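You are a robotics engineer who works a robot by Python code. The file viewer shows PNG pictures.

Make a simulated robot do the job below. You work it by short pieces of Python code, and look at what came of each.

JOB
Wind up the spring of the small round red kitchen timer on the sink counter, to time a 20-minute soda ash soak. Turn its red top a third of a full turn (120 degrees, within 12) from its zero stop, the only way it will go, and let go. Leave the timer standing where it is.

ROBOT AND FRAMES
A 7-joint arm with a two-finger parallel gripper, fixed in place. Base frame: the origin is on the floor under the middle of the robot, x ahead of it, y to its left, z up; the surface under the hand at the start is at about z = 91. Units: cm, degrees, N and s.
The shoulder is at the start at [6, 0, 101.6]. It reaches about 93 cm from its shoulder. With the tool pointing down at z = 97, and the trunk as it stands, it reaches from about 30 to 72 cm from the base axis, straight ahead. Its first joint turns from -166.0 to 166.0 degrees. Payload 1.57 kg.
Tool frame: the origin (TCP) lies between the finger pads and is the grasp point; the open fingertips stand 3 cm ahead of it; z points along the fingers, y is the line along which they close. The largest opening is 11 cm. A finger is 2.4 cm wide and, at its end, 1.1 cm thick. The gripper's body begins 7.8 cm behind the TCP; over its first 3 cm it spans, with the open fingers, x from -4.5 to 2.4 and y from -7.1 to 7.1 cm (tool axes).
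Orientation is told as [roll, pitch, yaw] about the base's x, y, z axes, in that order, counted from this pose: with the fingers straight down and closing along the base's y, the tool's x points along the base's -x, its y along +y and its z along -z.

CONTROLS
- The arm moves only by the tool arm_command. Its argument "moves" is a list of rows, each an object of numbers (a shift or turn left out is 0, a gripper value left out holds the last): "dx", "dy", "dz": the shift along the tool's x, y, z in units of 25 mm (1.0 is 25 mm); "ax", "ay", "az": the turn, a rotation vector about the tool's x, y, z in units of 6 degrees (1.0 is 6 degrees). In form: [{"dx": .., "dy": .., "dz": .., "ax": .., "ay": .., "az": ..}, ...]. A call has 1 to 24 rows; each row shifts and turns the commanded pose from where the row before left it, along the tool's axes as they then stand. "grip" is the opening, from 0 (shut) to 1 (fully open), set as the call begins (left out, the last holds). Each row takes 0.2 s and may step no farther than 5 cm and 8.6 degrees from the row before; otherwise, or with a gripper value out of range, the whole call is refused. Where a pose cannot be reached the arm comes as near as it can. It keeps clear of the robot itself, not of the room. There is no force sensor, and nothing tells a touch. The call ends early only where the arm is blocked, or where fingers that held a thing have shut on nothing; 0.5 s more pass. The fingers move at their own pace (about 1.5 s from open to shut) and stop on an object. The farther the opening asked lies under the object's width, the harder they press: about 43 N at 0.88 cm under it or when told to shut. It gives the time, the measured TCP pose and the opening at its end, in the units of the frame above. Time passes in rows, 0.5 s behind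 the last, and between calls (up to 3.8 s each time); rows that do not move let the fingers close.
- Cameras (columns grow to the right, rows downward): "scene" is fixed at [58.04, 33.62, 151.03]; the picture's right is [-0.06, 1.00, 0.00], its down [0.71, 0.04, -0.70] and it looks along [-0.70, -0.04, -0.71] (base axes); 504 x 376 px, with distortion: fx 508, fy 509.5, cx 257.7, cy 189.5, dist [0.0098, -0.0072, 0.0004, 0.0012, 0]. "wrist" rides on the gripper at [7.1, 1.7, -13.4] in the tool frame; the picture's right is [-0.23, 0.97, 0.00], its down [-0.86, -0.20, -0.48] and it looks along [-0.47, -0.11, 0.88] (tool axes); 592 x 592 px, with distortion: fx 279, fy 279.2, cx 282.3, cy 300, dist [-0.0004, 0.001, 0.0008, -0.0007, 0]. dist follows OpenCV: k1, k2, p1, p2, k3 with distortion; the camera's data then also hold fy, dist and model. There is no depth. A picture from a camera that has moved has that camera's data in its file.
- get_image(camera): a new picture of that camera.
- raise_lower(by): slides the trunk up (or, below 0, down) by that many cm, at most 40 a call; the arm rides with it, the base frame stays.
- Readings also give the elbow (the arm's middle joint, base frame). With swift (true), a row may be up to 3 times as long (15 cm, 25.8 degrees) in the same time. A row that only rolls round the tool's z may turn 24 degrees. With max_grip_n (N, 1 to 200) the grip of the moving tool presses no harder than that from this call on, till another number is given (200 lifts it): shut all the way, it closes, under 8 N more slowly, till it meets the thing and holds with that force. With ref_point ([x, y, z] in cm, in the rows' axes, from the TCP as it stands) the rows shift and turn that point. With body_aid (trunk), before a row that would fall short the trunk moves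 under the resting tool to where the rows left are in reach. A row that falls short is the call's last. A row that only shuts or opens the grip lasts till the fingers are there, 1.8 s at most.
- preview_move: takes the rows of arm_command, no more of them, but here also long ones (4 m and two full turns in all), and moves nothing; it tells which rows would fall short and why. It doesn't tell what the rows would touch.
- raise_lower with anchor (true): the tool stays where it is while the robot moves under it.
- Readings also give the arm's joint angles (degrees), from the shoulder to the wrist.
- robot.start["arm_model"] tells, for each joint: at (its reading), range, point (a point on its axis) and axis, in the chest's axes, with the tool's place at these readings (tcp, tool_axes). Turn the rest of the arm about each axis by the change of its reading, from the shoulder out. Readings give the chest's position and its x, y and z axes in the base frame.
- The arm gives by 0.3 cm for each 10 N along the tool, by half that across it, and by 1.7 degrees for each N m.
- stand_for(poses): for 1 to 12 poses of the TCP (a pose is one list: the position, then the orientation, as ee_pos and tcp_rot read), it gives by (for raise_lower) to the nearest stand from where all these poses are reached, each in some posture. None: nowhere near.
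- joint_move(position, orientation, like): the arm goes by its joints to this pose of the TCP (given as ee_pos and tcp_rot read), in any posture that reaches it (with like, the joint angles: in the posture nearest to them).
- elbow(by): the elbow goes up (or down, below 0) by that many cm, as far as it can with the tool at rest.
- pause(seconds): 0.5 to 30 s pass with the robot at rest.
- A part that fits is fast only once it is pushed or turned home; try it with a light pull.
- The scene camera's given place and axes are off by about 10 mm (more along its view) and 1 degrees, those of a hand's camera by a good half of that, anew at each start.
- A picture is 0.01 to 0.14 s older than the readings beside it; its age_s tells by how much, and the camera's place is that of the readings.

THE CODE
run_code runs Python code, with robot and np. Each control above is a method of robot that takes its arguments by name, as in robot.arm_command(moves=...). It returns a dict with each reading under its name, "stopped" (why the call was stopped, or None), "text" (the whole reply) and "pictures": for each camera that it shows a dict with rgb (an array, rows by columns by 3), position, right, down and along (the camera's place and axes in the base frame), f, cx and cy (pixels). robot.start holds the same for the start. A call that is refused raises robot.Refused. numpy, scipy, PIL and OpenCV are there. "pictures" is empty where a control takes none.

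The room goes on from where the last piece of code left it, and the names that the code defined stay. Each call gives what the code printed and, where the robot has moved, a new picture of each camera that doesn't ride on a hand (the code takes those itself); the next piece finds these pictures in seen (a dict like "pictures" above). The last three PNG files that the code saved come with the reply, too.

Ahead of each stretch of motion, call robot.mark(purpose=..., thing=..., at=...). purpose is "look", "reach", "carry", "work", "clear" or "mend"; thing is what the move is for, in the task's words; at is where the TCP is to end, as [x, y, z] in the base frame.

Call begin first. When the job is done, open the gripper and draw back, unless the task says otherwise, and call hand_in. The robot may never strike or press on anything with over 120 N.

Request:
begin()

```text
The code runs in /workdir/runs/start0.
clock: 0.0
ee_pos: [14.34, 41.59, 109.73]
tcp_rot: [-0.1, 0.0, -0.1]
grip_width: 11.02
joint angles: [-78.7, -4.3, 14.4, 82.4, 0.1, 87.5, 78.6]
elbow: [6.91, 5.07, 131.89]
trunk travel left (down, up): [-42.3, 16.7]
chest position: [0.09, 0.01, 101.56]
chest axes: [[1.0, 0.0, 0.0], [0.0, 1.0, -0.0001], [0.0, 0.0001, 1.0]]
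at 0 s; pictures: scene
```

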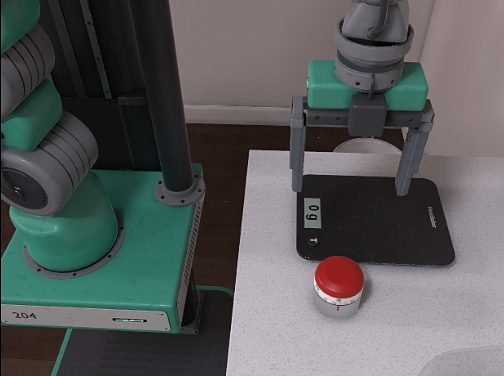

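```python
import cv2, json
from PIL import Image
print({k:v for k,v in robot.start.items() if k not in('pictures',)})
s=robot.get_image(camera='scene'); w=robot.get_image(camera='wrist')
S=s['pictures']['scene']; W=w['pictures']['wrist']
for P in (S,W): print({k:v for k,v in P.items() if k!='rgb'})
Image.fromarray(S['rgb']).resize((1512,1128),Image.BICUBIC).save('s.png')
Image.fromarray(W['rgb']).resize((1184,1184),Image.BICUBIC).save('w.png')
Image.fromarray(S['rgb'][240:330,295:385]).resize((900,900),Image.BICUBIC).save('sc.png')
```

```text
{'stopped': None, 'text': 'clock: 0.0\nee_pos: [14.34, 41.59, 109.73]\ntcp_rot: [-0.1, 0.0, -0.1]\ngrip_width: 11.02\njoint angles: [-78.7, -4.3, 14.4, 82.4, 0.1, 87.5, 78.6]\nelbow: [6.91, 5.07, 131.89]\ntrunk travel left (down, up): [-42.3, 16.7]\nchest position: [0.09, 0.01, 101.56]\nchest axes: [[1.0, 0.0, 0.0], [0.0, 1.0, -0.0001], [0.0, 0.0001, 1.0]]', 'clock': 0.0, 'ee_pos': [14.34, 41.59, 109.73], 'tcp_rot': [-0.1, 0.0, -0.1], 'grip_width': 11.02, 'joint angles': [-78.7, -4.3, 14.4, 82.4, 0.1, 87.5, 78.6], 'elbow': [6.91, 5.07, 131.89], 'trunk travel left (down, up)': [-42.3, 16.7], 'chest position': [0.09, 0.01, 101.56], 'chest axes': [[1.0, 0.0, 0.0], [0.0, 1.0, -0.0001], [0.0, 0.0001, 1.0]], 'arm_model': {'at': [-78.66, -4.3, 14.39, 82.4, 0.1, 87.52, 78.56], 'range': [[-164.0, 164.0], [-84.0, 118.0], [-26.0, 95.0], [2.0, 147.0], [-84.0, 84.0], [-115.0, 115.0], [-172.0, 172.0]], 'point': [[6.0, -0.01, -16.4], [6.0, -0.01, 0.01], [5.77, -1.17, 15.6], [7.03, 5.1, 30.35], [12.81, 33.95, 32.79], [14.34, 41.51, 32.46], [14.34, 41.52, 25.46]], 'axis': [[0.0, 0.0001, -1.0], [-0.9805, 0.1966, 0.0001], [-0.9805, 0.1966, 0.0001], [-0.9805, 0.1966, 0.0001], [-0.0086, -0.0424, -0.9991], [-0.9802, 0.1982, 0.0], [0.0, 0.0001, -1.0]],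 'slides': [False, False, False, False, False, False, False], 'tcp': [14.35, 41.52, 8.16], 'tool_axes': [[-1.0, -0.0001, 0.0], [-0.0001, 1.0, 0.0001], [0.0, 0.0001, -1.0]]}}
{'position': array([ 58.04,  33.62, 151.03]), 'right': array([-0.0551,  0.9985,  0.    ]), 'down': array([ 0.7104,  0.0392, -0.7027]), 'along': array([-0.7017, -0.0387, -0.7114]), 'f': 508.0, 'cx': 257.7, 'cy': 189.5, 'fy': 509.5, 'dist': array([ 0.0098, -0.0072,  0.0004,  0.0012,  0.    ]), 'model': 'radial', 'age_s': 0.041}
{'position': array([  7.06,  43.11, 123.09]), 'right': array([ 2.293e-01,  9.734e-01, -3.000e-04]), 'down': array([ 0.8547, -0.2011,  0.4787]), 'along': array([ 0.4659, -0.11  , -0.878 ]), 'f': 279.0, 'cx': 282.3, 'cy': 300.0, 'fy': 279.2, 'dist': array([-0.0004,  0.001 ,  0.0008, -0.0007,  0.    ]), 'model': 'radial', 'age_s': 0.023}
at 0 s; pictures: s.png, w.png, sc.png
```

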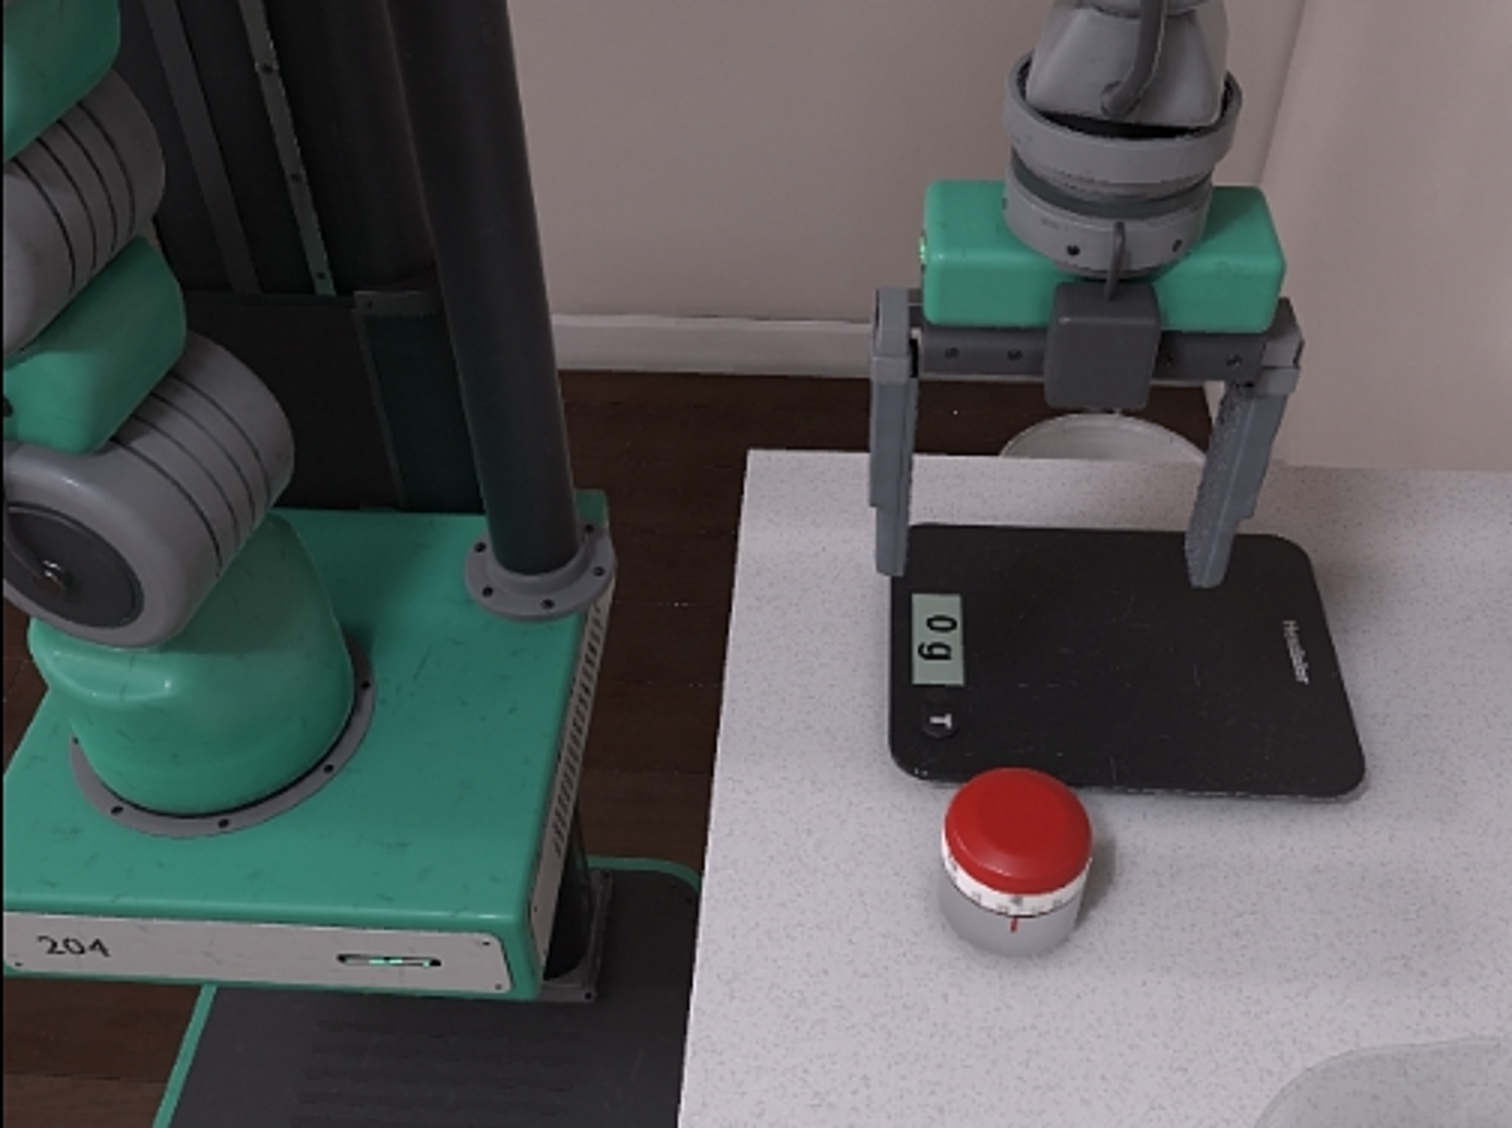

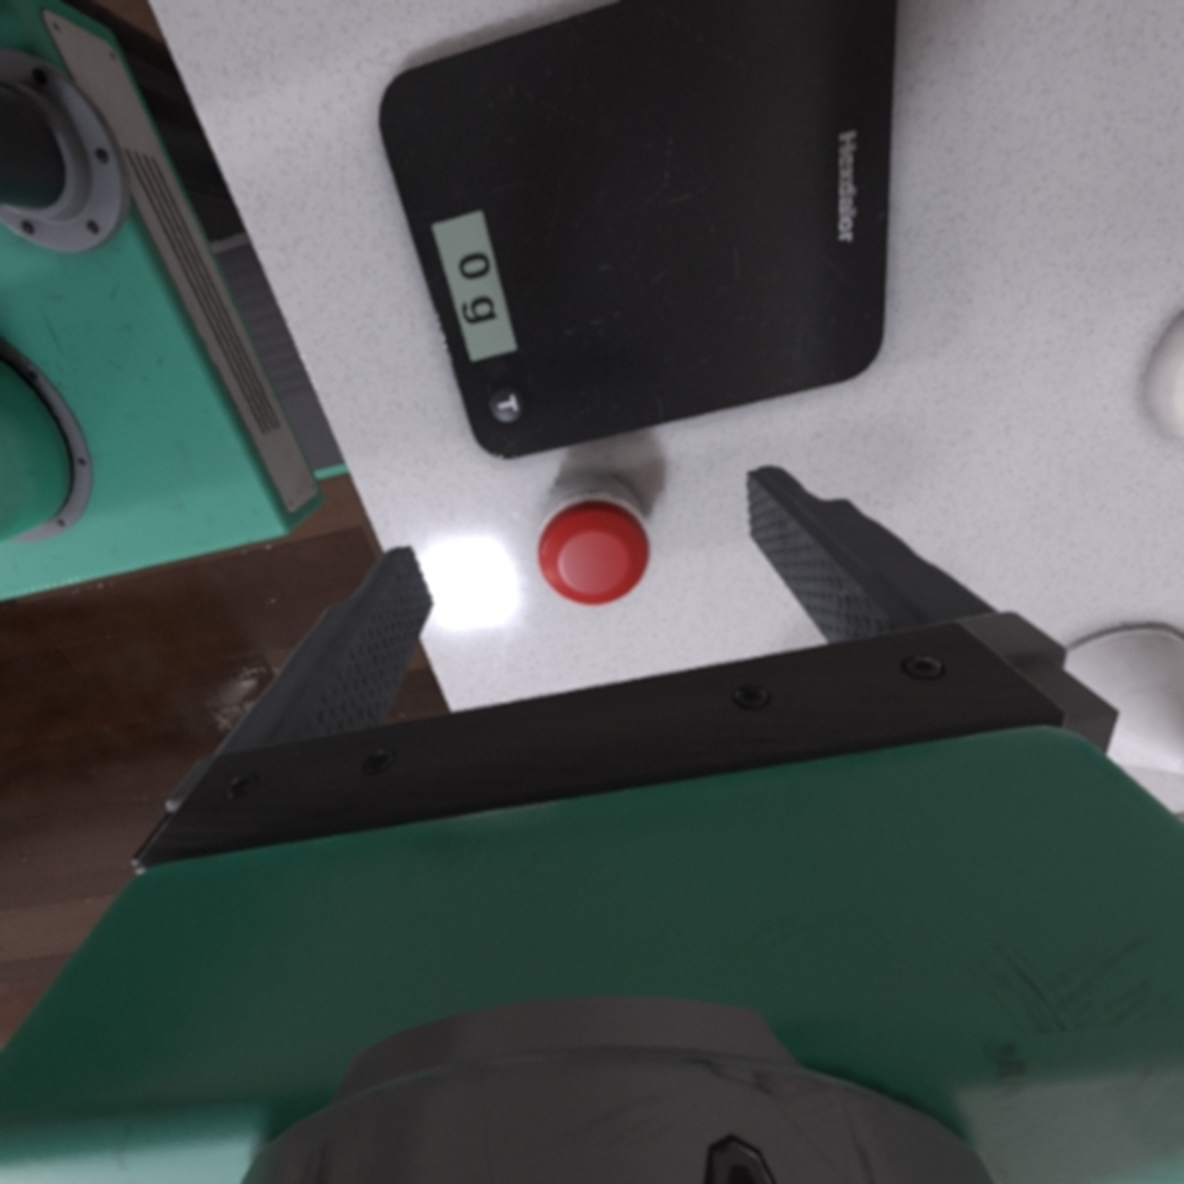

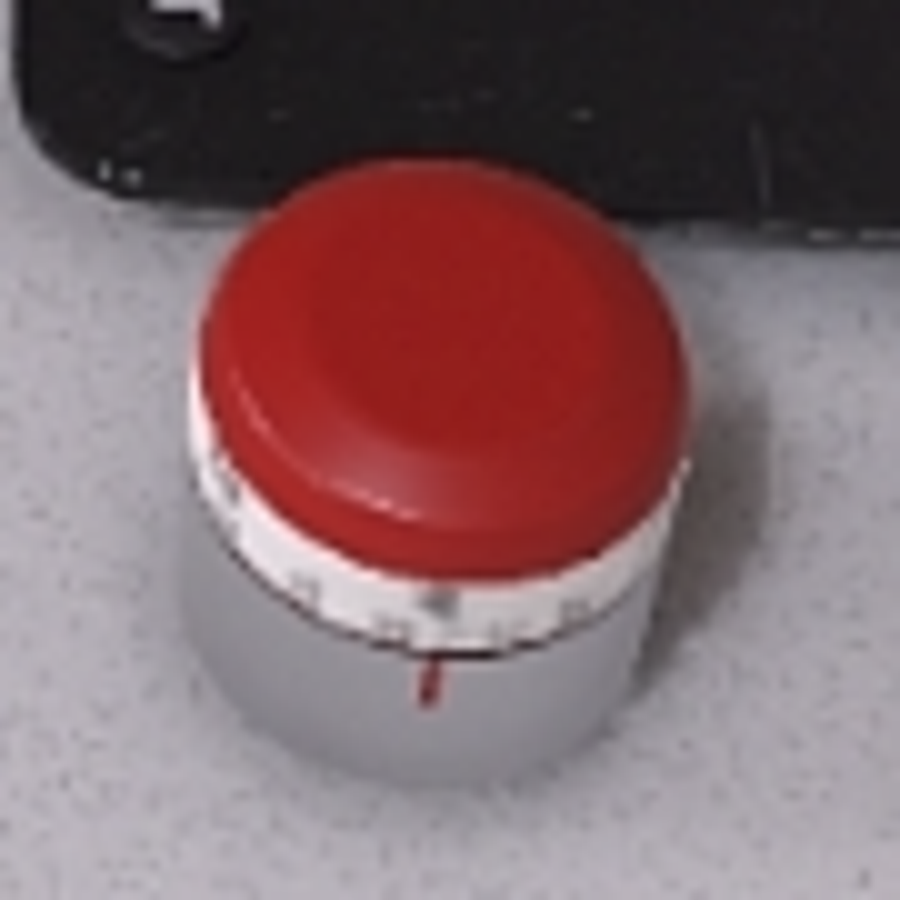

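```python
def K(P): return np.array([[P['f'],0,P['cx']],[0,P.get('fy',P['f']),P['cy']],[0,0,1.]])
def Rm(P): return np.array([P['right'],P['down'],P['along']])
def ray(P,u,v):
    n=cv2.undistortPoints(np.array([[[u,v]]],float),K(P),np.array(P['dist']))[0,0]
    d=Rm(P).T@np.array([n[0],n[1],1.]); return np.array(P['position'],float),d/np.linalg.norm(d)
def proj(P,X):
    X=np.atleast_2d(X).astype(float); Xc=(X-P['position'])@Rm(P).T
    return cv2.projectPoints(Xc,np.zeros(3),np.zeros(3),K(P),np.array(P['dist']))[0][:,0]
def onz(P,u,v,z):
    o,d=ray(P,u,v); return o+d*(z-o[2])/d[2]
def tri(*rs):
    A=np.zeros((3,3));b=np.zeros(3)
    for o,d in rs:
        M=np.eye(3)-np.outer(d,d);A+=M;b+=M@o
    X=np.linalg.solve(A,b); return X,[np.linalg.norm(np.cross(X-o,d)) for o,d in rs]
Image.fromarray(W['rgb'][225:315,252:342]).resize((900,900),Image.BICUBIC).save('wc.png')
print('top',tri(ray(S,295+45.3-.5,240+32.7-.5),ray(W,590/2-.5,564/2-.5)))
print('T',tri(ray(S,940/3-.5,720/3-.5),ray(W,507/2-.5,405/2-.5)))
print('disp',tri(ray(S,913/3-.5,594/3-.5),ray(W,432/2-.5,224/2-.5)))
print('disp',tri(ray(S,964/3-.5,686/3-.5),ray(W,516/2-.5,349/2-.5)))
print('logo',tri(ray(S,1296/3-.5,651/3-.5),ray(W,847/2-.5,186/2-.5)))
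tcp=np.array(robot.start['ee_pos'])
for sy in(-1,1):
  for sx in (-1,1):
    X=tcp+[sx*1.2,sy*5.5,-3]
    print(X,proj(S,X)*3+1.5,proj(W,X)*2+1)
```

```text
top (array([19.08818395, 41.80026672, 97.09117628]), [np.float64(0.24054464578376655), np.float64(0.2405446457837857)])
T (array([11.0501593 , 39.07040876, 93.54229289]), [np.float64(0.04264134828172299), np.float64(0.04264134828173954)])
disp (array([ 2.94300082, 37.91791743, 93.73525683]), [np.float64(0.14053769198675564), np.float64(0.14053769198675092)])
disp (array([ 8.6774675 , 40.25902609, 93.37700499]), [np.float64(0.016579576189165928), np.float64(0.016579576189158955)])
logo (array([ 5.71960643, 56.44685569, 93.46355288]), [np.float64(0.5252490022841171), np.float64(0.5252490022841243)])
[ 13.14  36.09 106.73] [[894.28917171 553.71247951]] [[396.76255226 563.01907783]]
[ 15.54  36.09 106.73] [[894.29174132 595.82869308]] [[422.73813291 625.26467418]]
[ 13.14  47.09 106.73] [[1163.47544763  564.17963831]] [[740.97760425 486.69151011]]
[ 15.54  47.09 106.73] [[1170.95268603  606.92463399]] [[747.21451624 557.84496985]]
at 0 s; pictures: wc.png
```

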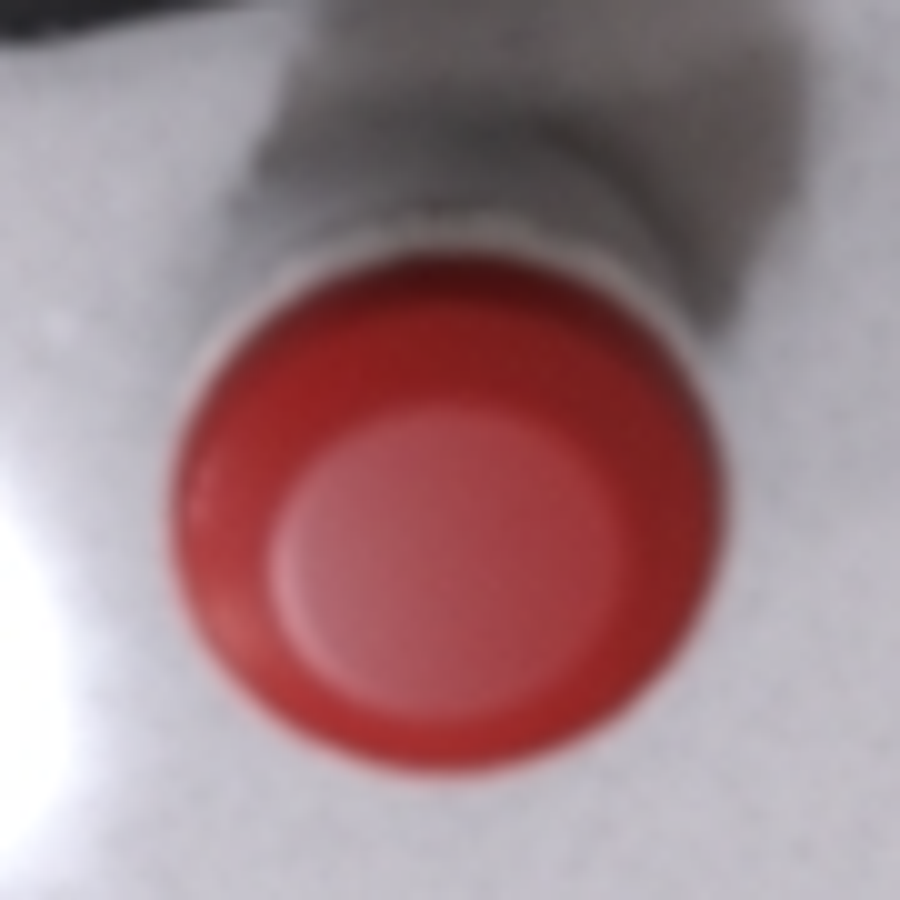

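```python
def crop(P,x0,y0,x1,y1,k,name,pts=None,gam=1.0):
    a=(255*(P['rgb'][y0:y1,x0:x1]/255.)**gam).astype(np.uint8)
    a=cv2.resize(a,None,fx=k,fy=k,interpolation=cv2.INTER_CUBIC)
    if pts is not None:
        for p in pts:
            cv2.circle(a,(int(round((p[0]-x0+.5)*k)),int(round((p[1]-y0+.5)*k))),2,(0,255,0),-1)
    Image.fromarray(a).save(name)
F=np.array([tcp+[sx*1.2,sy*yy,-3] for sx in(-1,1) for sy in(-1,1) for yy in (5.5,6.6)])
crop(S,280,140,430,210,10,'a.png',proj(S,F),.6)
crop(W,140,250,240,380,9,'b.png',proj(W,F),.6)
crop(W,355,215,475,335,9,'c.png',proj(W,F),.6)
```

```text
at 0 s; pictures: a.png, b.png, c.png
```

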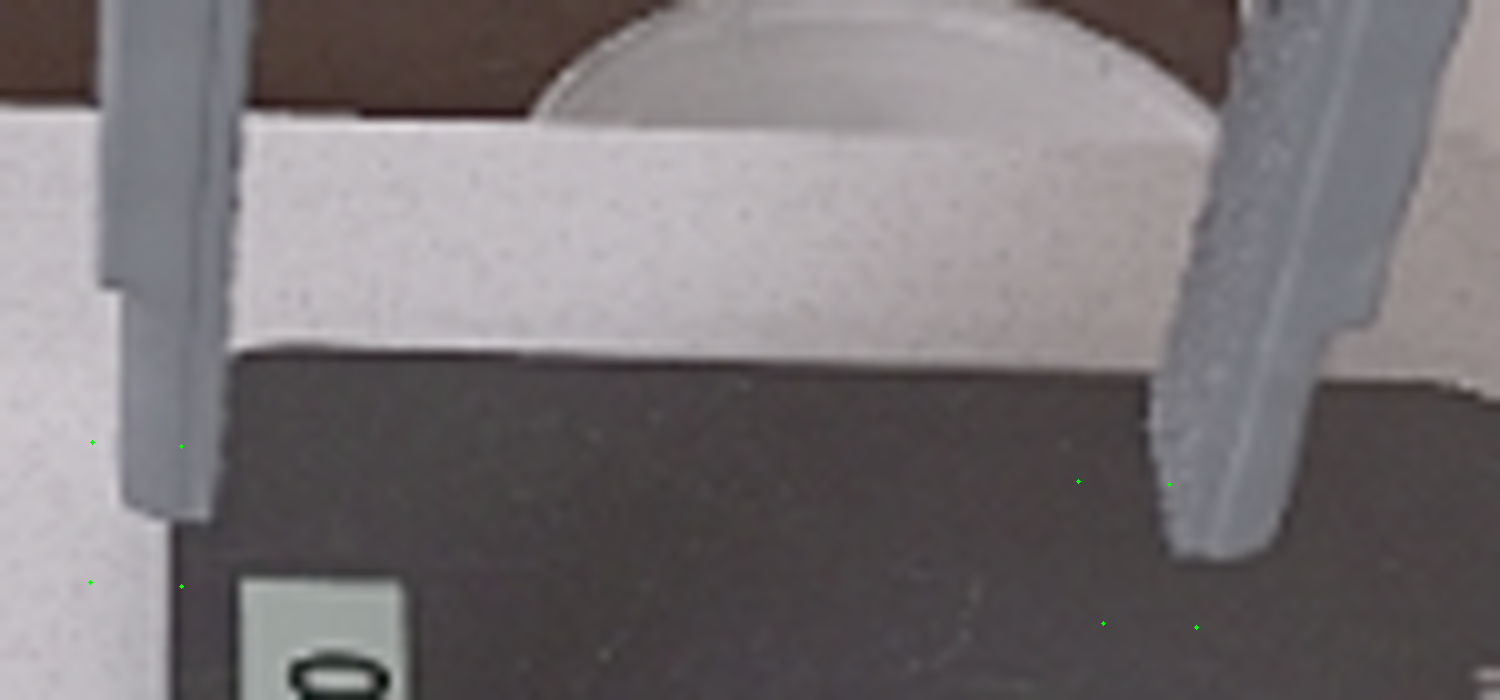

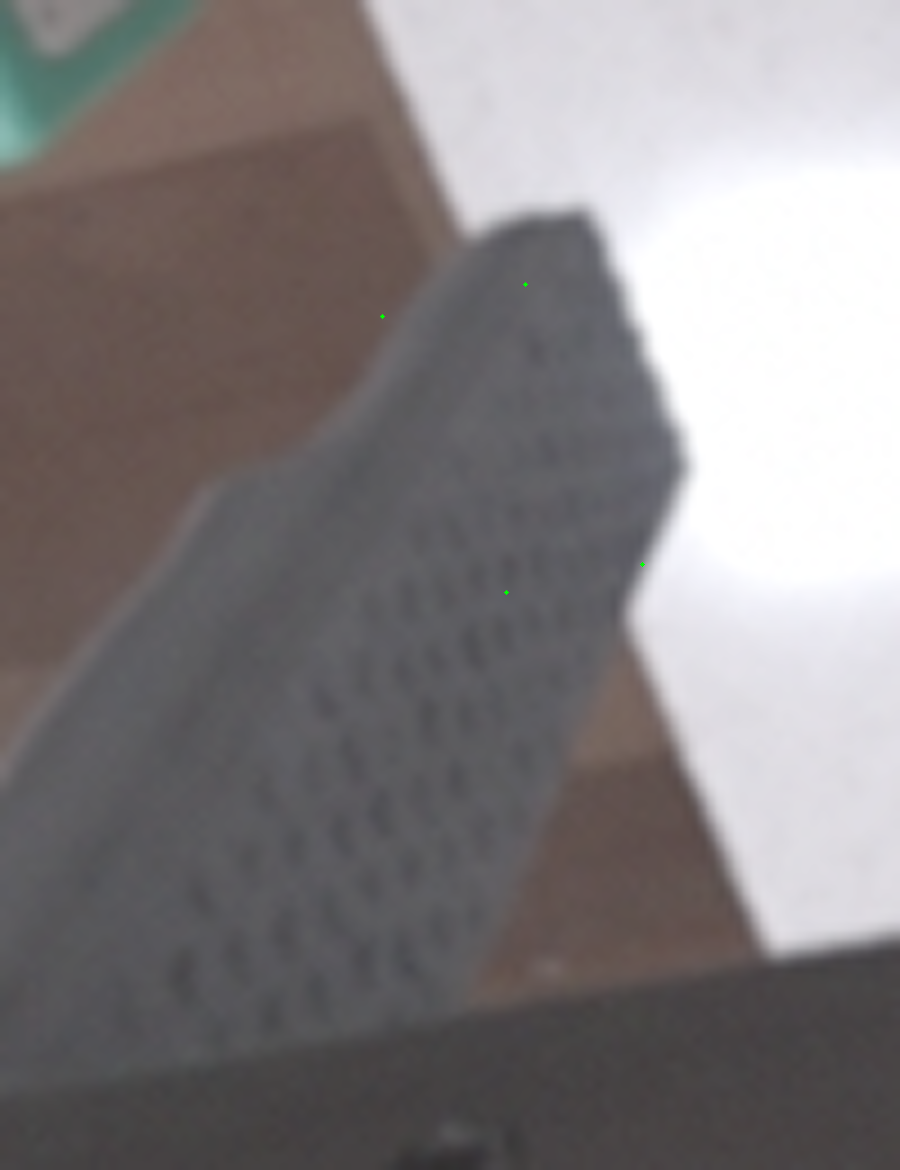

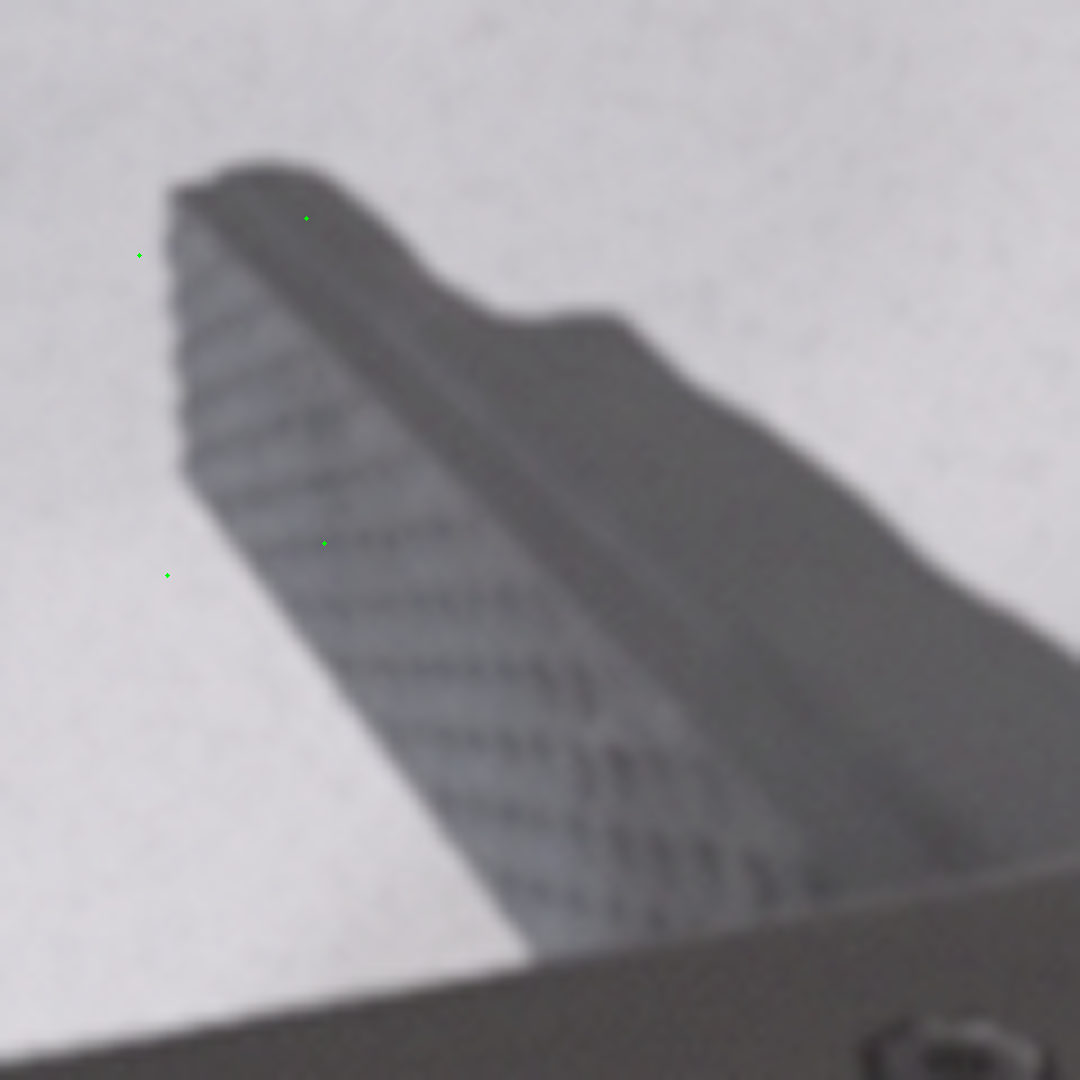

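```python
ims=[robot.get_image(camera='scene')['pictures']['scene']['rgb'].astype(float) for i in range(6)]
print([np.abs(i-ims[0]).mean() for i in ims])
Sa=np.mean(ims,0)
g=Sa[272:315,308:370,1]
g=np.clip((g-110)/(225-110),0,1)*255
Image.fromarray(cv2.resize(g.astype(np.uint8),None,fx=20,fy=20,interpolation=cv2.INTER_NEAREST)).save('a.png')
Image.fromarray(cv2.resize(g.astype(np.uint8),None,fx=20,fy=20,interpolation=cv2.INTER_LANCZOS4)).save('b.png')
```

```text
[np.float64(0.0), np.float64(0.805478160531352), np.float64(0.804746425757064), np.float64(0.8060920437915119), np.float64(0.8078862011707756), np.float64(0.8047059692671394)]
at 0 s; pictures: a.png, b.png
```

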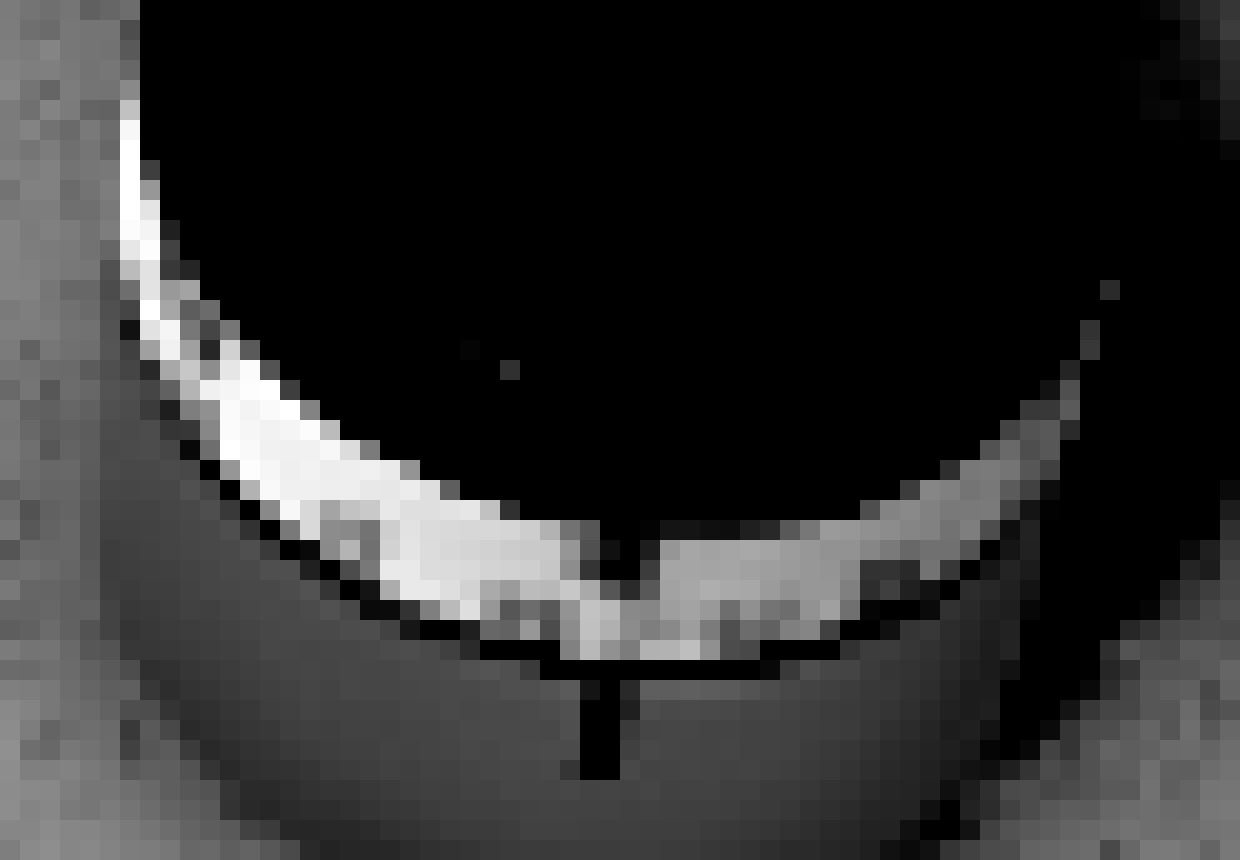

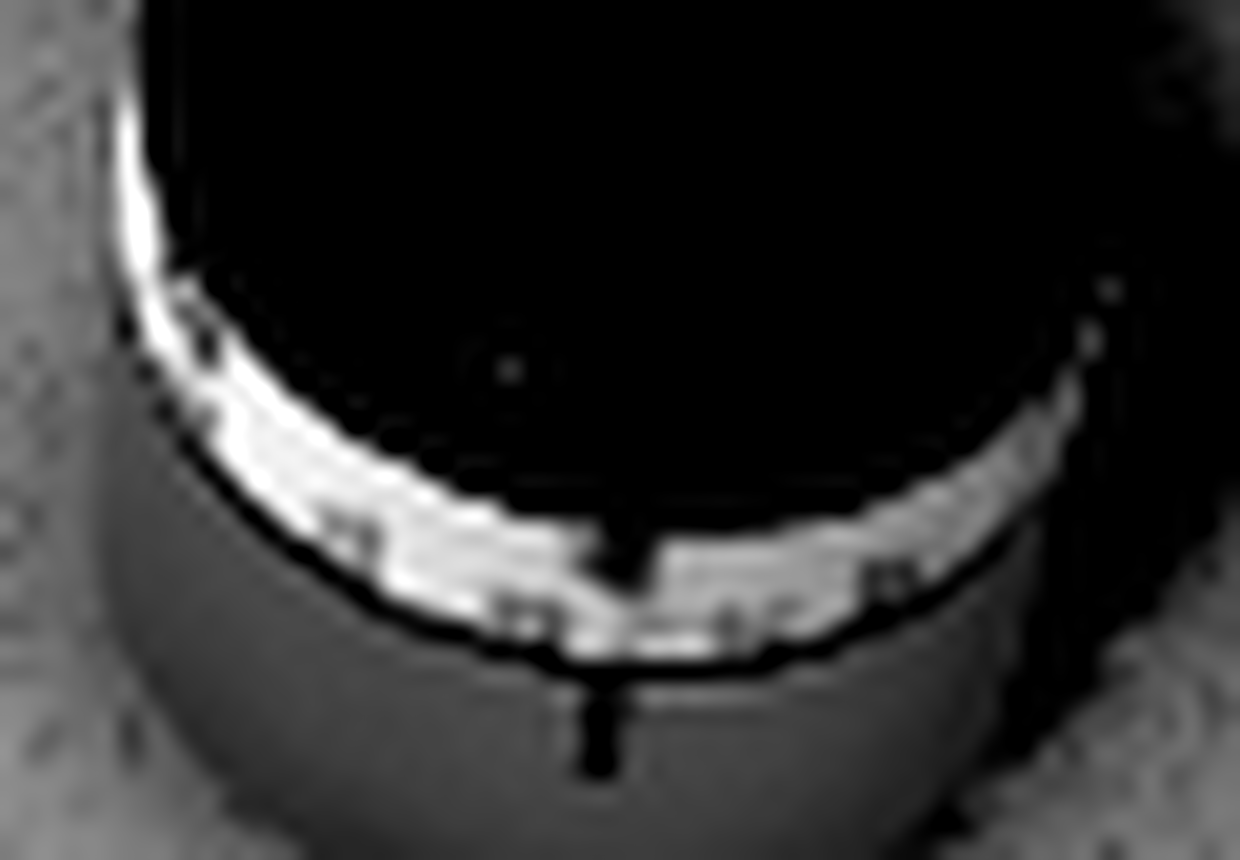

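```python
from scipy.spatial.transform import Rotation as Rot
from scipy.optimize import least_squares
R0=np.diag([-1.,1,-1])
def toolR(rpy): return Rot.from_euler('xyz',rpy,degrees=True).as_matrix()@R0
def adj(P,p):
    R=Rm(P); Q=dict(P); Q['position']=np.array(P['position'])+R.T@p[:3]
    R2=Rot.from_rotvec(np.radians(p[3:6])).as_matrix()@R
    Q['right'],Q['down'],Q['along']=R2; return Q
def cp(x0,y0,k,u,v): return np.array([x0+u/k-.5,y0+v/k-.5])
wt={(-1,-1):cp(140,250,9,590,205),(1,-1):cp(140,250,9,690,465),(-1,1):cp(355,215,9,165,188),(1,1):cp(355,215,9,183,470)}
st={(1,-1):cp(280,140,10,212,522),(1,1):cp(280,140,10,1172,558),(-1,1):cp(280,140,10,1147,425)}
pairs=[(cp(295,240,10,455,322),cp(252,225,10,450,562)),(cp(0,0,3,940,720),cp(0,0,2,507,405)),(cp(0,0,3,913,594),cp(0,0,2,432,224)),(cp(0,0,3,964,686),cp(0,0,2,516,349)),(cp(0,0,3,1296,651),cp(0,0,2,847,186)),(cp(0,0,3,961,595),cp(0,0,2,483,211)),(cp(0,0,3,913,683),cp(0,0,2,472,361)),
 (cp(0,0,3,547,604),cp(0,0,2,93,227)),(cp(0,0,3,598,572),cp(0,0,2,102,155)),(cp(0,0,3,487,592),cp(0,0,2,27,228))]
X0=np.array([tri(ray(S,*a),ray(W,*b))[0] for a,b in pairs]); print(X0)
def res(p):
    s_,w_=adj(S,p[:6]),adj(W,p[6:12]); hw=p[12]; X=p[14:].reshape(-1,3)
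    r=[p[:6]/np.array([.6,.6,1.2,.6,.6,.6]),p[6:12]/np.array([.35,.35,.6,.35,.35,.35]),[(hw-1.1)/.1,(p[13]-3)/.1]]
    for (sx,sy),uv in wt.items(): r.append((proj(w_,tcp+[sx*hw,sy*5.5,-p[13]])[0]-uv)/.8)
    for (sx,sy),uv in st.items(): r.append((proj(s_,tcp+[sx*hw,sy*5.5,-p[13]])[0]-uv)/.8)
    for x,(a,b) in zip(X,pairs): r+= [(proj(s_,x)[0]-a)/.6,(proj(w_,x)[0]-b)/.6]
    return np.concatenate(r)
sol=least_squares(res,np.r_[np.zeros(12),1.1,3,X0.ravel()])
np.set_printoptions(precision=2,suppress=True,linewidth=150)
sd=np.sqrt(np.diag(np.linalg.inv(sol.jac.T@sol.jac)))
print(sol.x[:14],sol.x[14:].reshape(-1,3),sd[14:17],sol.fun,sep='\n')
def rows_to(p0,R_0,way):
    rows=[];p=np.array(p0,float);R=R_0
    for q,Rq in way:
        d=R.T@(np.array(q)-p)/2.5; a=np.degrees(Rot.from_matrix(R.T@Rq).as_rotvec())/6
        rows.append(dict(dx=float(d[0]),dy=float(d[1]),dz=float(d[2]),ax=float(a[0]),ay=float(a[1]),az=float(a[2])));p=np.array(q,float);R=Rq
    return rows
```

```text
[[19.02725614 41.92444485 97.09336502]
 [11.0501593  39.07040876 93.54229289]
 [ 2.94300082 37.91791743 93.73525683]
 [ 8.6774675  40.25902609 93.37700499]
 [ 5.71960643 56.44685569 93.46355288]
 [ 3.05943449 40.31990564 93.96582932]
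 [ 8.66946115 37.87364614 93.3712558 ]
 [-2.79923323 17.18594427 85.14109776]
 [-5.47964805 19.84613173 85.31111958]
 [-3.6689294  13.39554962 85.0031265 ]]
[-0.13  0.27  2.14  0.41  0.1  -0.17 -0.28  0.62 -0.45  0.14  0.03  0.04  1.09  3.02]
[[19.63 41.39 97.14]
 [11.54 38.57 93.15]
 [ 3.09 37.38 92.74]
 [ 9.08 39.75 92.78]
 [ 6.01 56.08 92.78]
 [ 3.17 39.83 92.87]
 [ 9.09 37.37 92.84]
 [-2.3  16.89 85.04]
 [-5.11 19.42 84.98]
 [-3.11 13.2  85.07]]
[0.09 0.07 0.19]
[-0.21  0.44  1.78  0.69  0.17 -0.29 -0.79  1.78 -0.75  0.4   0.09  0.12 -0.1   0.2  -0.09  0.47 -0.   -0.56 -0.4  -0.25  0.35  0.58  0.42  0.06
 -0.17 -0.05 -0.19 -0.11 -0.41 -0.06  0.36 -0.01  0.25  0.07 -0.19  0.01 -0.08 -0.03  0.05 -0.   -0.36 -0.09  0.26 -0.01 -0.16  0.05  0.09 -0.
  0.21  0.07 -0.13  0.01  0.51  0.18 -0.38  0.02  0.28  0.3  -0.22  0.01 -0.07 -0.08  0.05 -0.   -0.19 -0.23  0.15 -0.01]
at 0 s; pictures: none, as the robot has not moved
```

```python
ps,pw=sol.x[:6].copy(),sol.x[6:12].copy()
S2,W2=adj(S,ps),adj(W,pw); C=sol.x[14:17].copy()
def circ(c,r,z,n=48):
    t=np.linspace(0,2*np.pi,n,endpoint=False); return np.c_[c[0]+r*np.cos(t),c[1]+r*np.sin(t),np.full(n,z)]
def oncyl(P,u,v,c,r):
    o,d=ray(P,u,v); e=o[:2]-c[:2]; a=d[:2]@d[:2]; b=2*e@d[:2]; cc=e@e-r*r
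    t=(-b-np.sqrt(b*b-4*a*cc))/2/a; X=o+t*d
    return np.array([np.degrees(np.arctan2(X[1]-c[1],X[0]-c[0])),X[2]])
a,b=onz(S2,*cp(295,240,10,197,365),96.2),onz(S2,*cp(295,240,10,692,385),96.2);print(a,b,np.linalg.norm(a-b))
a,b=onz(W2,*cp(252,225,10,168,520),96.2),onz(W2,*cp(252,225,10,728,510),96.2);print(a,b,np.linalg.norm(a-b))
r=np.linalg.norm(a-b)/2
for n,uv in dict(shoulder=(445,525),bandtop=(442,582),seam=(435,657),ptr=(431,685),foot=(425,790)).items(): print(n,oncyl(S2,*cp(295,240,10,*uv),C,3.1))
pts=np.vstack([circ(C,1.9,97.14),circ(C,3.1,95.3),circ(C,3.1,93.8),circ(C,3.1,91)])
crop(S,295,240,385,330,10,'a.png',proj(S2,pts)); crop(W,252,225,342,315,10,'b.png',proj(W2,pts))
```

```text
[19.77 38.31 96.2 ] [19.75 44.46 96.2 ] 6.143792427787593
[18.88 38.46 96.2 ] [20.14 44.36 96.2 ] 6.029517919217125
shoulder [-5.44 97.37]
bandtop [-3.63 96.16]
seam [-1.84 94.48]
ptr [-1.46 93.84]
foot [ 2.11 91.34]
at 0 s; pictures: a.png, b.png
```

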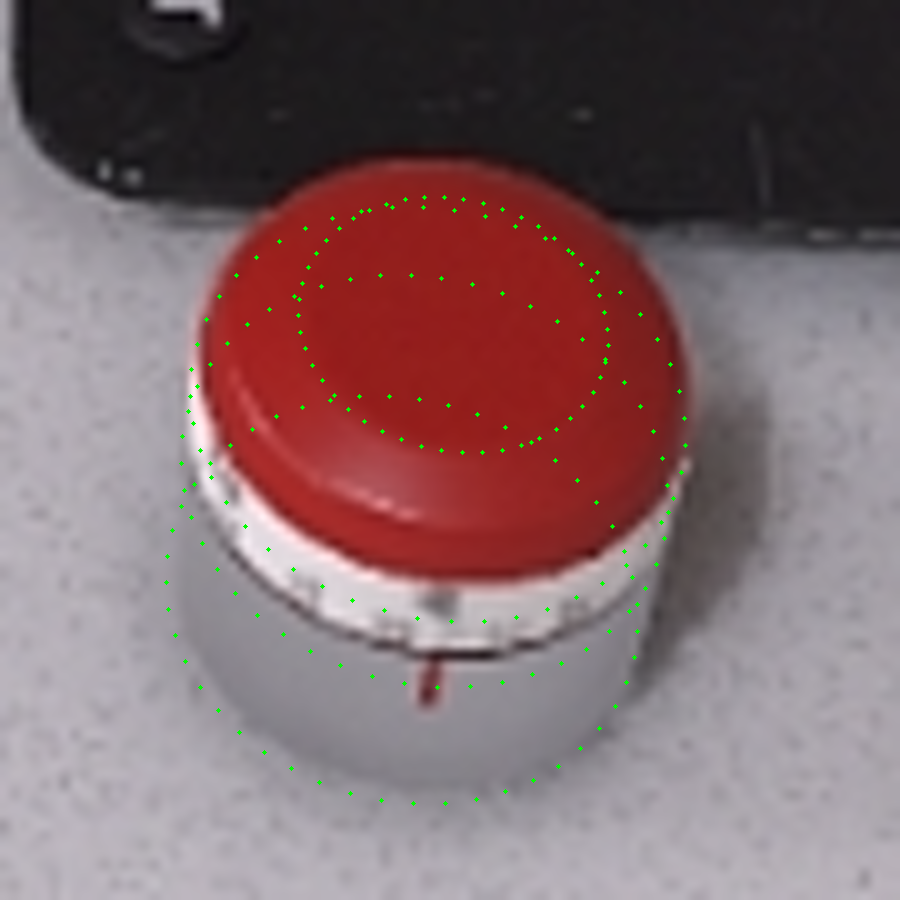

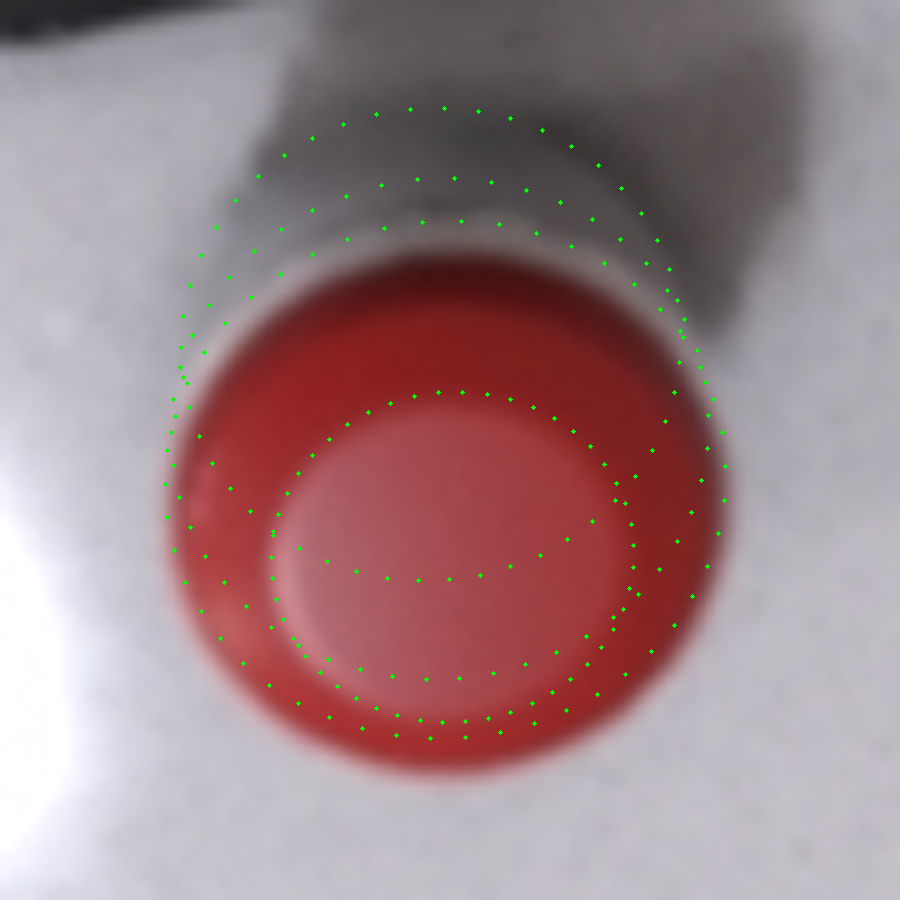

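```python
p0=tcp.copy(); Rs=toolR(robot.start['tcp_rot'])
p1=np.array([C[0],C[1],101.8]); way=[];N=10
ss=np.cumsum([.4,.9,1.25,1.3,1.3,1.3,1.3,1.1,.75,.4]);ss/=ss[-1]
for s_ in ss:
    q=p0+(p1-p0)*np.array([1-(1-s_)**1.6,1-(1-s_)**1.6,s_]); way.append((q,toolR([0,0,60*s_])))
rows=rows_to(p0,Rs,way)
print(robot.preview_move(moves=rows+[dict(dz=1.6)]+[dict(az=4)]*5)['text'])
robot.mark(purpose='reach',thing='red top of the kitchen timer',at=[float(C[0]),float(C[1]),97.8])
r1=robot.arm_command(moves=rows,grip=0.75); print(r1['text'])
W1=robot.get_image(camera='wrist')['pictures']['wrist']; S1=robot.get_image(camera='scene')['pictures']['scene']
t1=np.array(r1['ee_pos']);R1=toolR(r1['tcp_rot']);g1=r1['grip_width']
F1=np.array([t1+R1@[sx*1.09,sy*g1/2,3] for sx in(-1,1) for sy in(-1,1)])
pts=np.vstack([circ(C,1.85,97.14),circ(C,3.0,96.0),F1])
crop(W1,190,190,390,330,7,'a.png',proj(adj(W1,pw),pts),.7); crop(S1,280,200,400,330,9,'b.png',proj(adj(S1,ps),pts),.7)
```

```text
every row is in reach
clock: 2.5
ee_pos: [19.65, 41.52, 101.81]
tcp_rot: [0.2, -0.2, 60.1]
grip_width: 8.28
joint angles: [-71.4, -4.3, 19.9, 88.0, -0.9, 76.1, 12.2]
elbow: [8.05, 6.35, 131.24]
joints allow a turn about the tool's z of: [160.0, -180.0]
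trunk travel left (down, up): [-42.3, 16.7]
chest position: [0.11, 0.03, 101.56]
chest axes: [[1.0, 0.0, -0.0002], [0.0, 1.0, -0.0003], [0.0002, 0.0003, 1.0]]
at 3 s; pictures: scene, a.png, b.png
```

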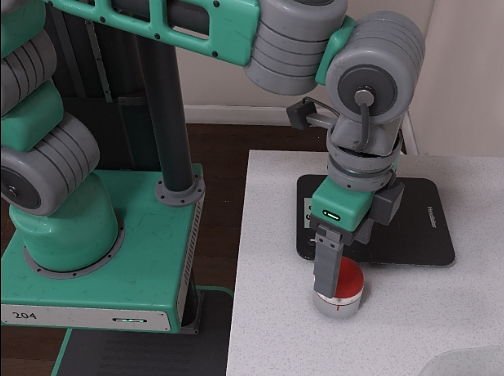

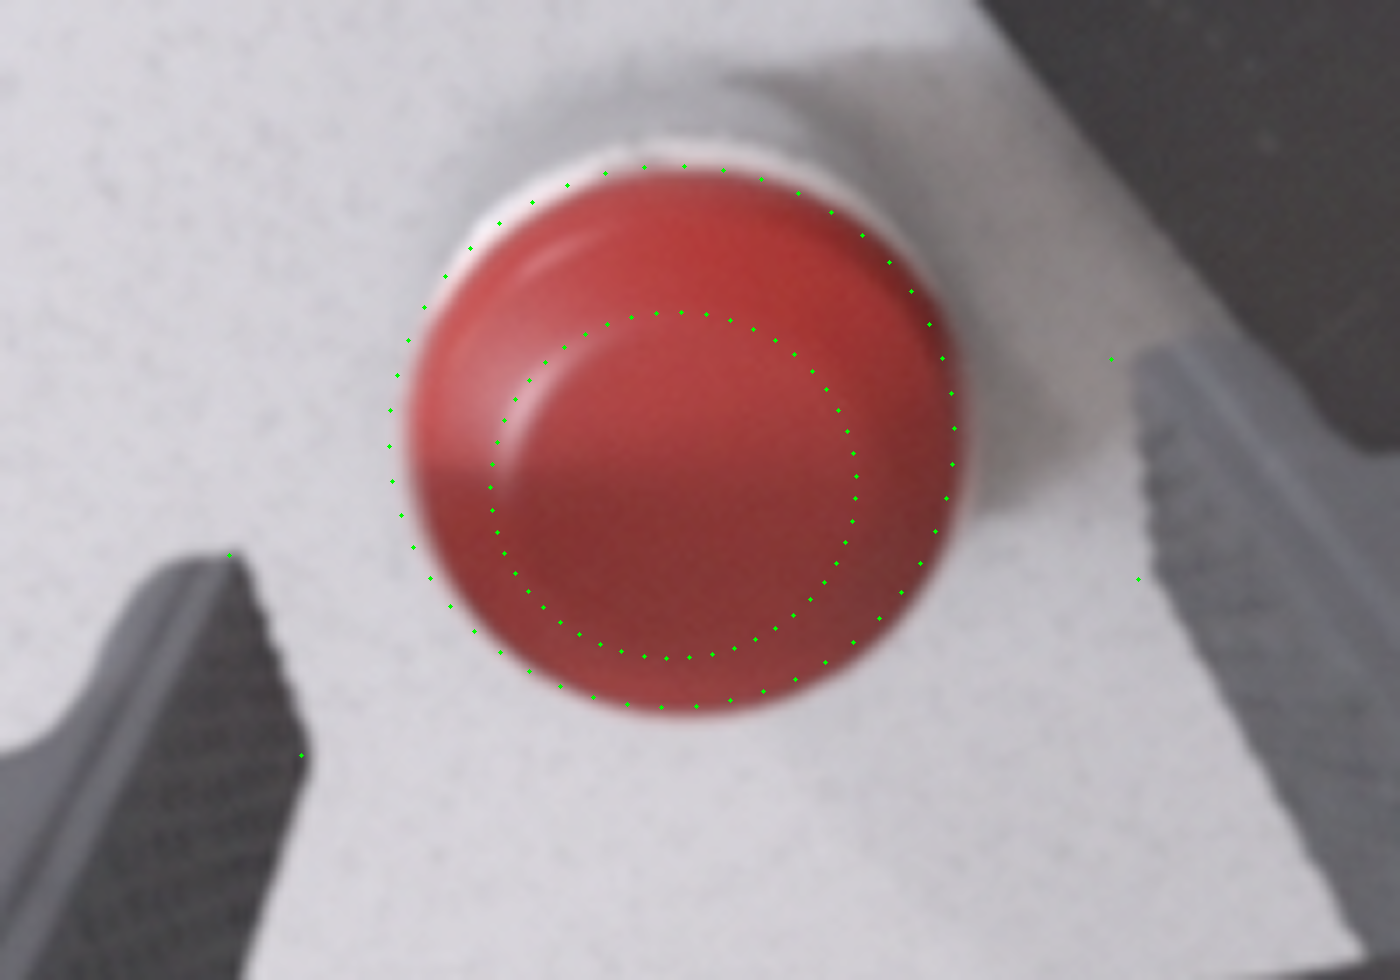

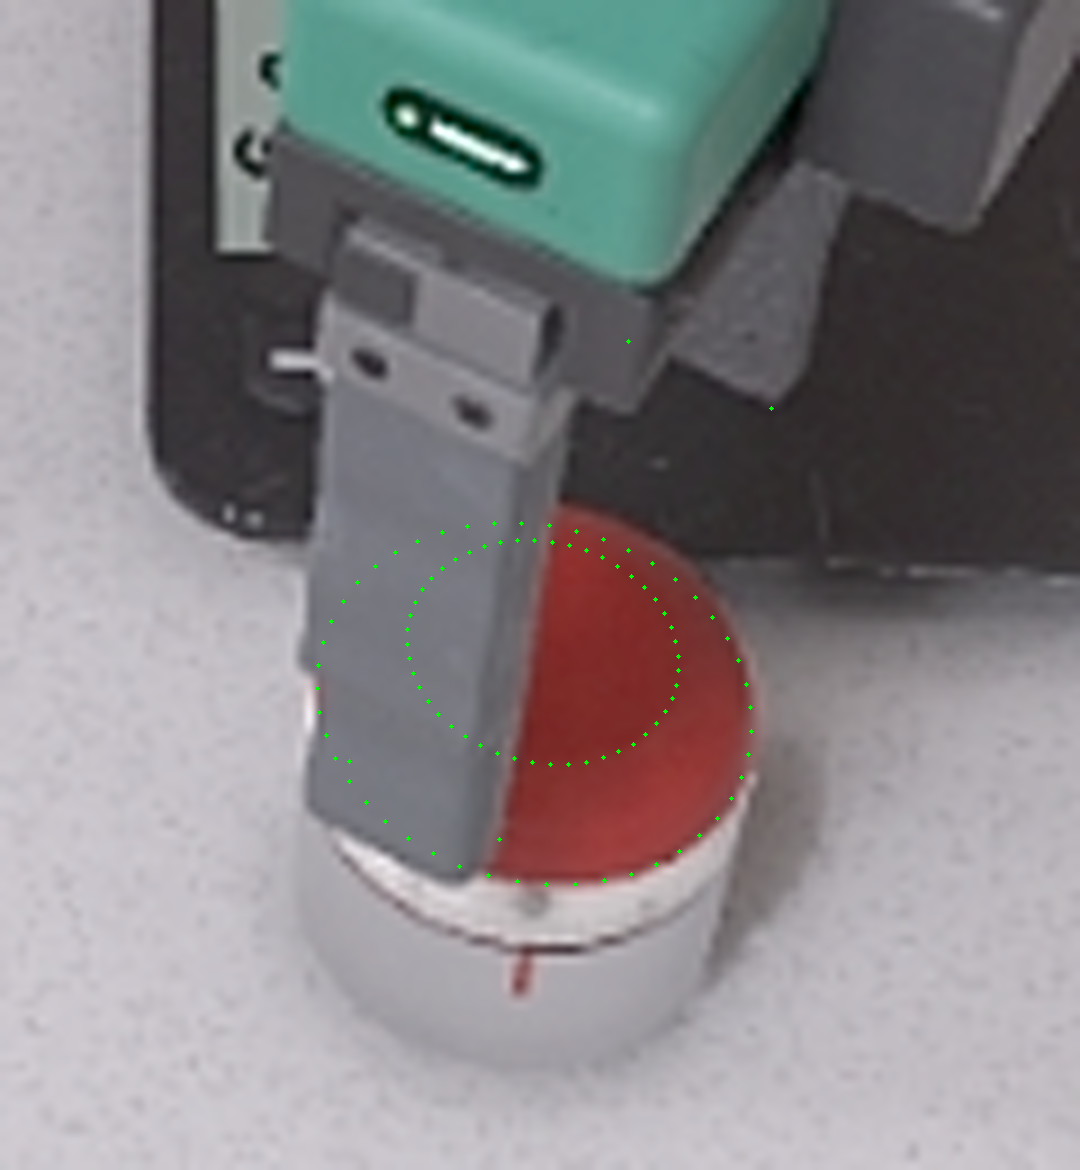

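```python
# camera in the tool frame, from the calibrated start picture
Rst=toolR([0,0,0])
WT=dict(W2); WT['position']=Rst.T@(W2['position']-tcp)
for k in('right','down','along'): WT[k]=Rst.T@W2[k]
from skimage import measure
```

```text
Traceback (most recent call last):
  File "code8", line 6, in <module>
    from skimage import measure
ModuleNotFoundError: No module named 'skimage'
at 3 s; pictures: none, as the robot has not moved
```

```python
def redcontour(P):
    a=cv2.resize(P['rgb'].astype(np.float32),None,fx=4,fy=4,interpolation=cv2.INTER_CUBIC)
    m=((a[...,0]-a[...,1])/(a[...,0]+a[...,1]+10)>.2).astype(np.uint8)
    n,l,stt,ce=cv2.connectedComponentsWithStats(m)
    k=l[int(270*4),int(288*4)]
    c=max(cv2.findContours((l==k).astype(np.uint8),cv2.RETR_EXTERNAL,cv2.CHAIN_APPROX_NONE)[0],key=len)[:,0]
    return (c+.5)/4-.5
def fitc(P,cam,z):
    c=redcontour(P)[::6]; X=np.array([onz(cam,u,v,z)[:2] for u,v in c])
    o=least_squares(lambda p:np.linalg.norm(X-p[:2],axis=1)-p[2],[*X.mean(0),3],loss='soft_l1',f_scale=.03)
    return o.x,o.fun.std()
print(fitc(W1,WT,101.8-96.4),fitc(W,W2,96.4))
for uv in [(241,550),(312,758),(1131,356),(1156,577)]: print(onz(WT,*cp(190,190,7,*uv),3))
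print(R1.T@(np.array([C[0],C[1],96.4])-t1))
```

```text
(array([ 0.19, -0.03,  2.94]), np.float64(0.028751131807227378)) (array([19.55, 41.4 ,  2.96]), np.float64(0.04054058385685924))
[ 1.12 -4.17  3.  ]
[-1.14 -4.2   3.  ]
[1.07 4.17 3.  ]
[-1.11  4.15  3.  ]
[ 0.14 -0.07  5.41]
at 3 s; pictures: none, as the robot has not moved
```

```python
rows=[dict(dx=.14/2.5*f,dy=-.04/2.5*f,dz=3.9/2.5*f) for f in (.15,.28,.28,.19,.10)]
r2=robot.arm_command(moves=rows); print(r2['text'])
def look(r,gam=.7):
    Wn=robot.get_image(camera='wrist')['pictures']['wrist']; Sn=robot.get_image(camera='scene')['pictures']['scene']
    t=np.array(r['ee_pos']);R=toolR(r['tcp_rot']);g=r['grip_width']
    Ft=np.array([[sx*1.09,sy*g/2,3] for sx in(-1,1) for sy in(-1,1)])
    crop(Wn,190,200,390,360,6,'a.png',proj(WT,np.vstack([Ft,circ([0,0],2.95,t[2]-96.4)])),gam)
    crop(Sn,290,230,390,330,10,'b.png',proj(adj(Sn,ps),t+Ft@R.T),1)
    return Wn,Sn
Wb,Sb=look(r2); print(fitc(Wb,WT,r2['ee_pos'][2]-96.4))
```

```text
clock: 3.9
ee_pos: [19.58, 41.36, 97.97]
tcp_rot: [0.3, -0.1, 60.0]
grip_width: 8.28
joint angles: [-71.5, -4.5, 22.5, 91.2, -0.7, 70.5, 12.2]
elbow: [8.27, 6.78, 131.1]
joints allow a turn about the tool's z of: [160.0, -180.0]
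trunk travel left (down, up): [-42.3, 16.7]
chest position: [0.09, 0.02, 101.56]
chest axes: [[1.0, 0.0, 0.0], [0.0, 1.0, -0.0002], [0.0, 0.0002, 1.0]]
(array([ 0.  , -0.06,  2.96]), np.float64(0.04877119495028288))
at 4 s; pictures: scene, a.png, b.png
```

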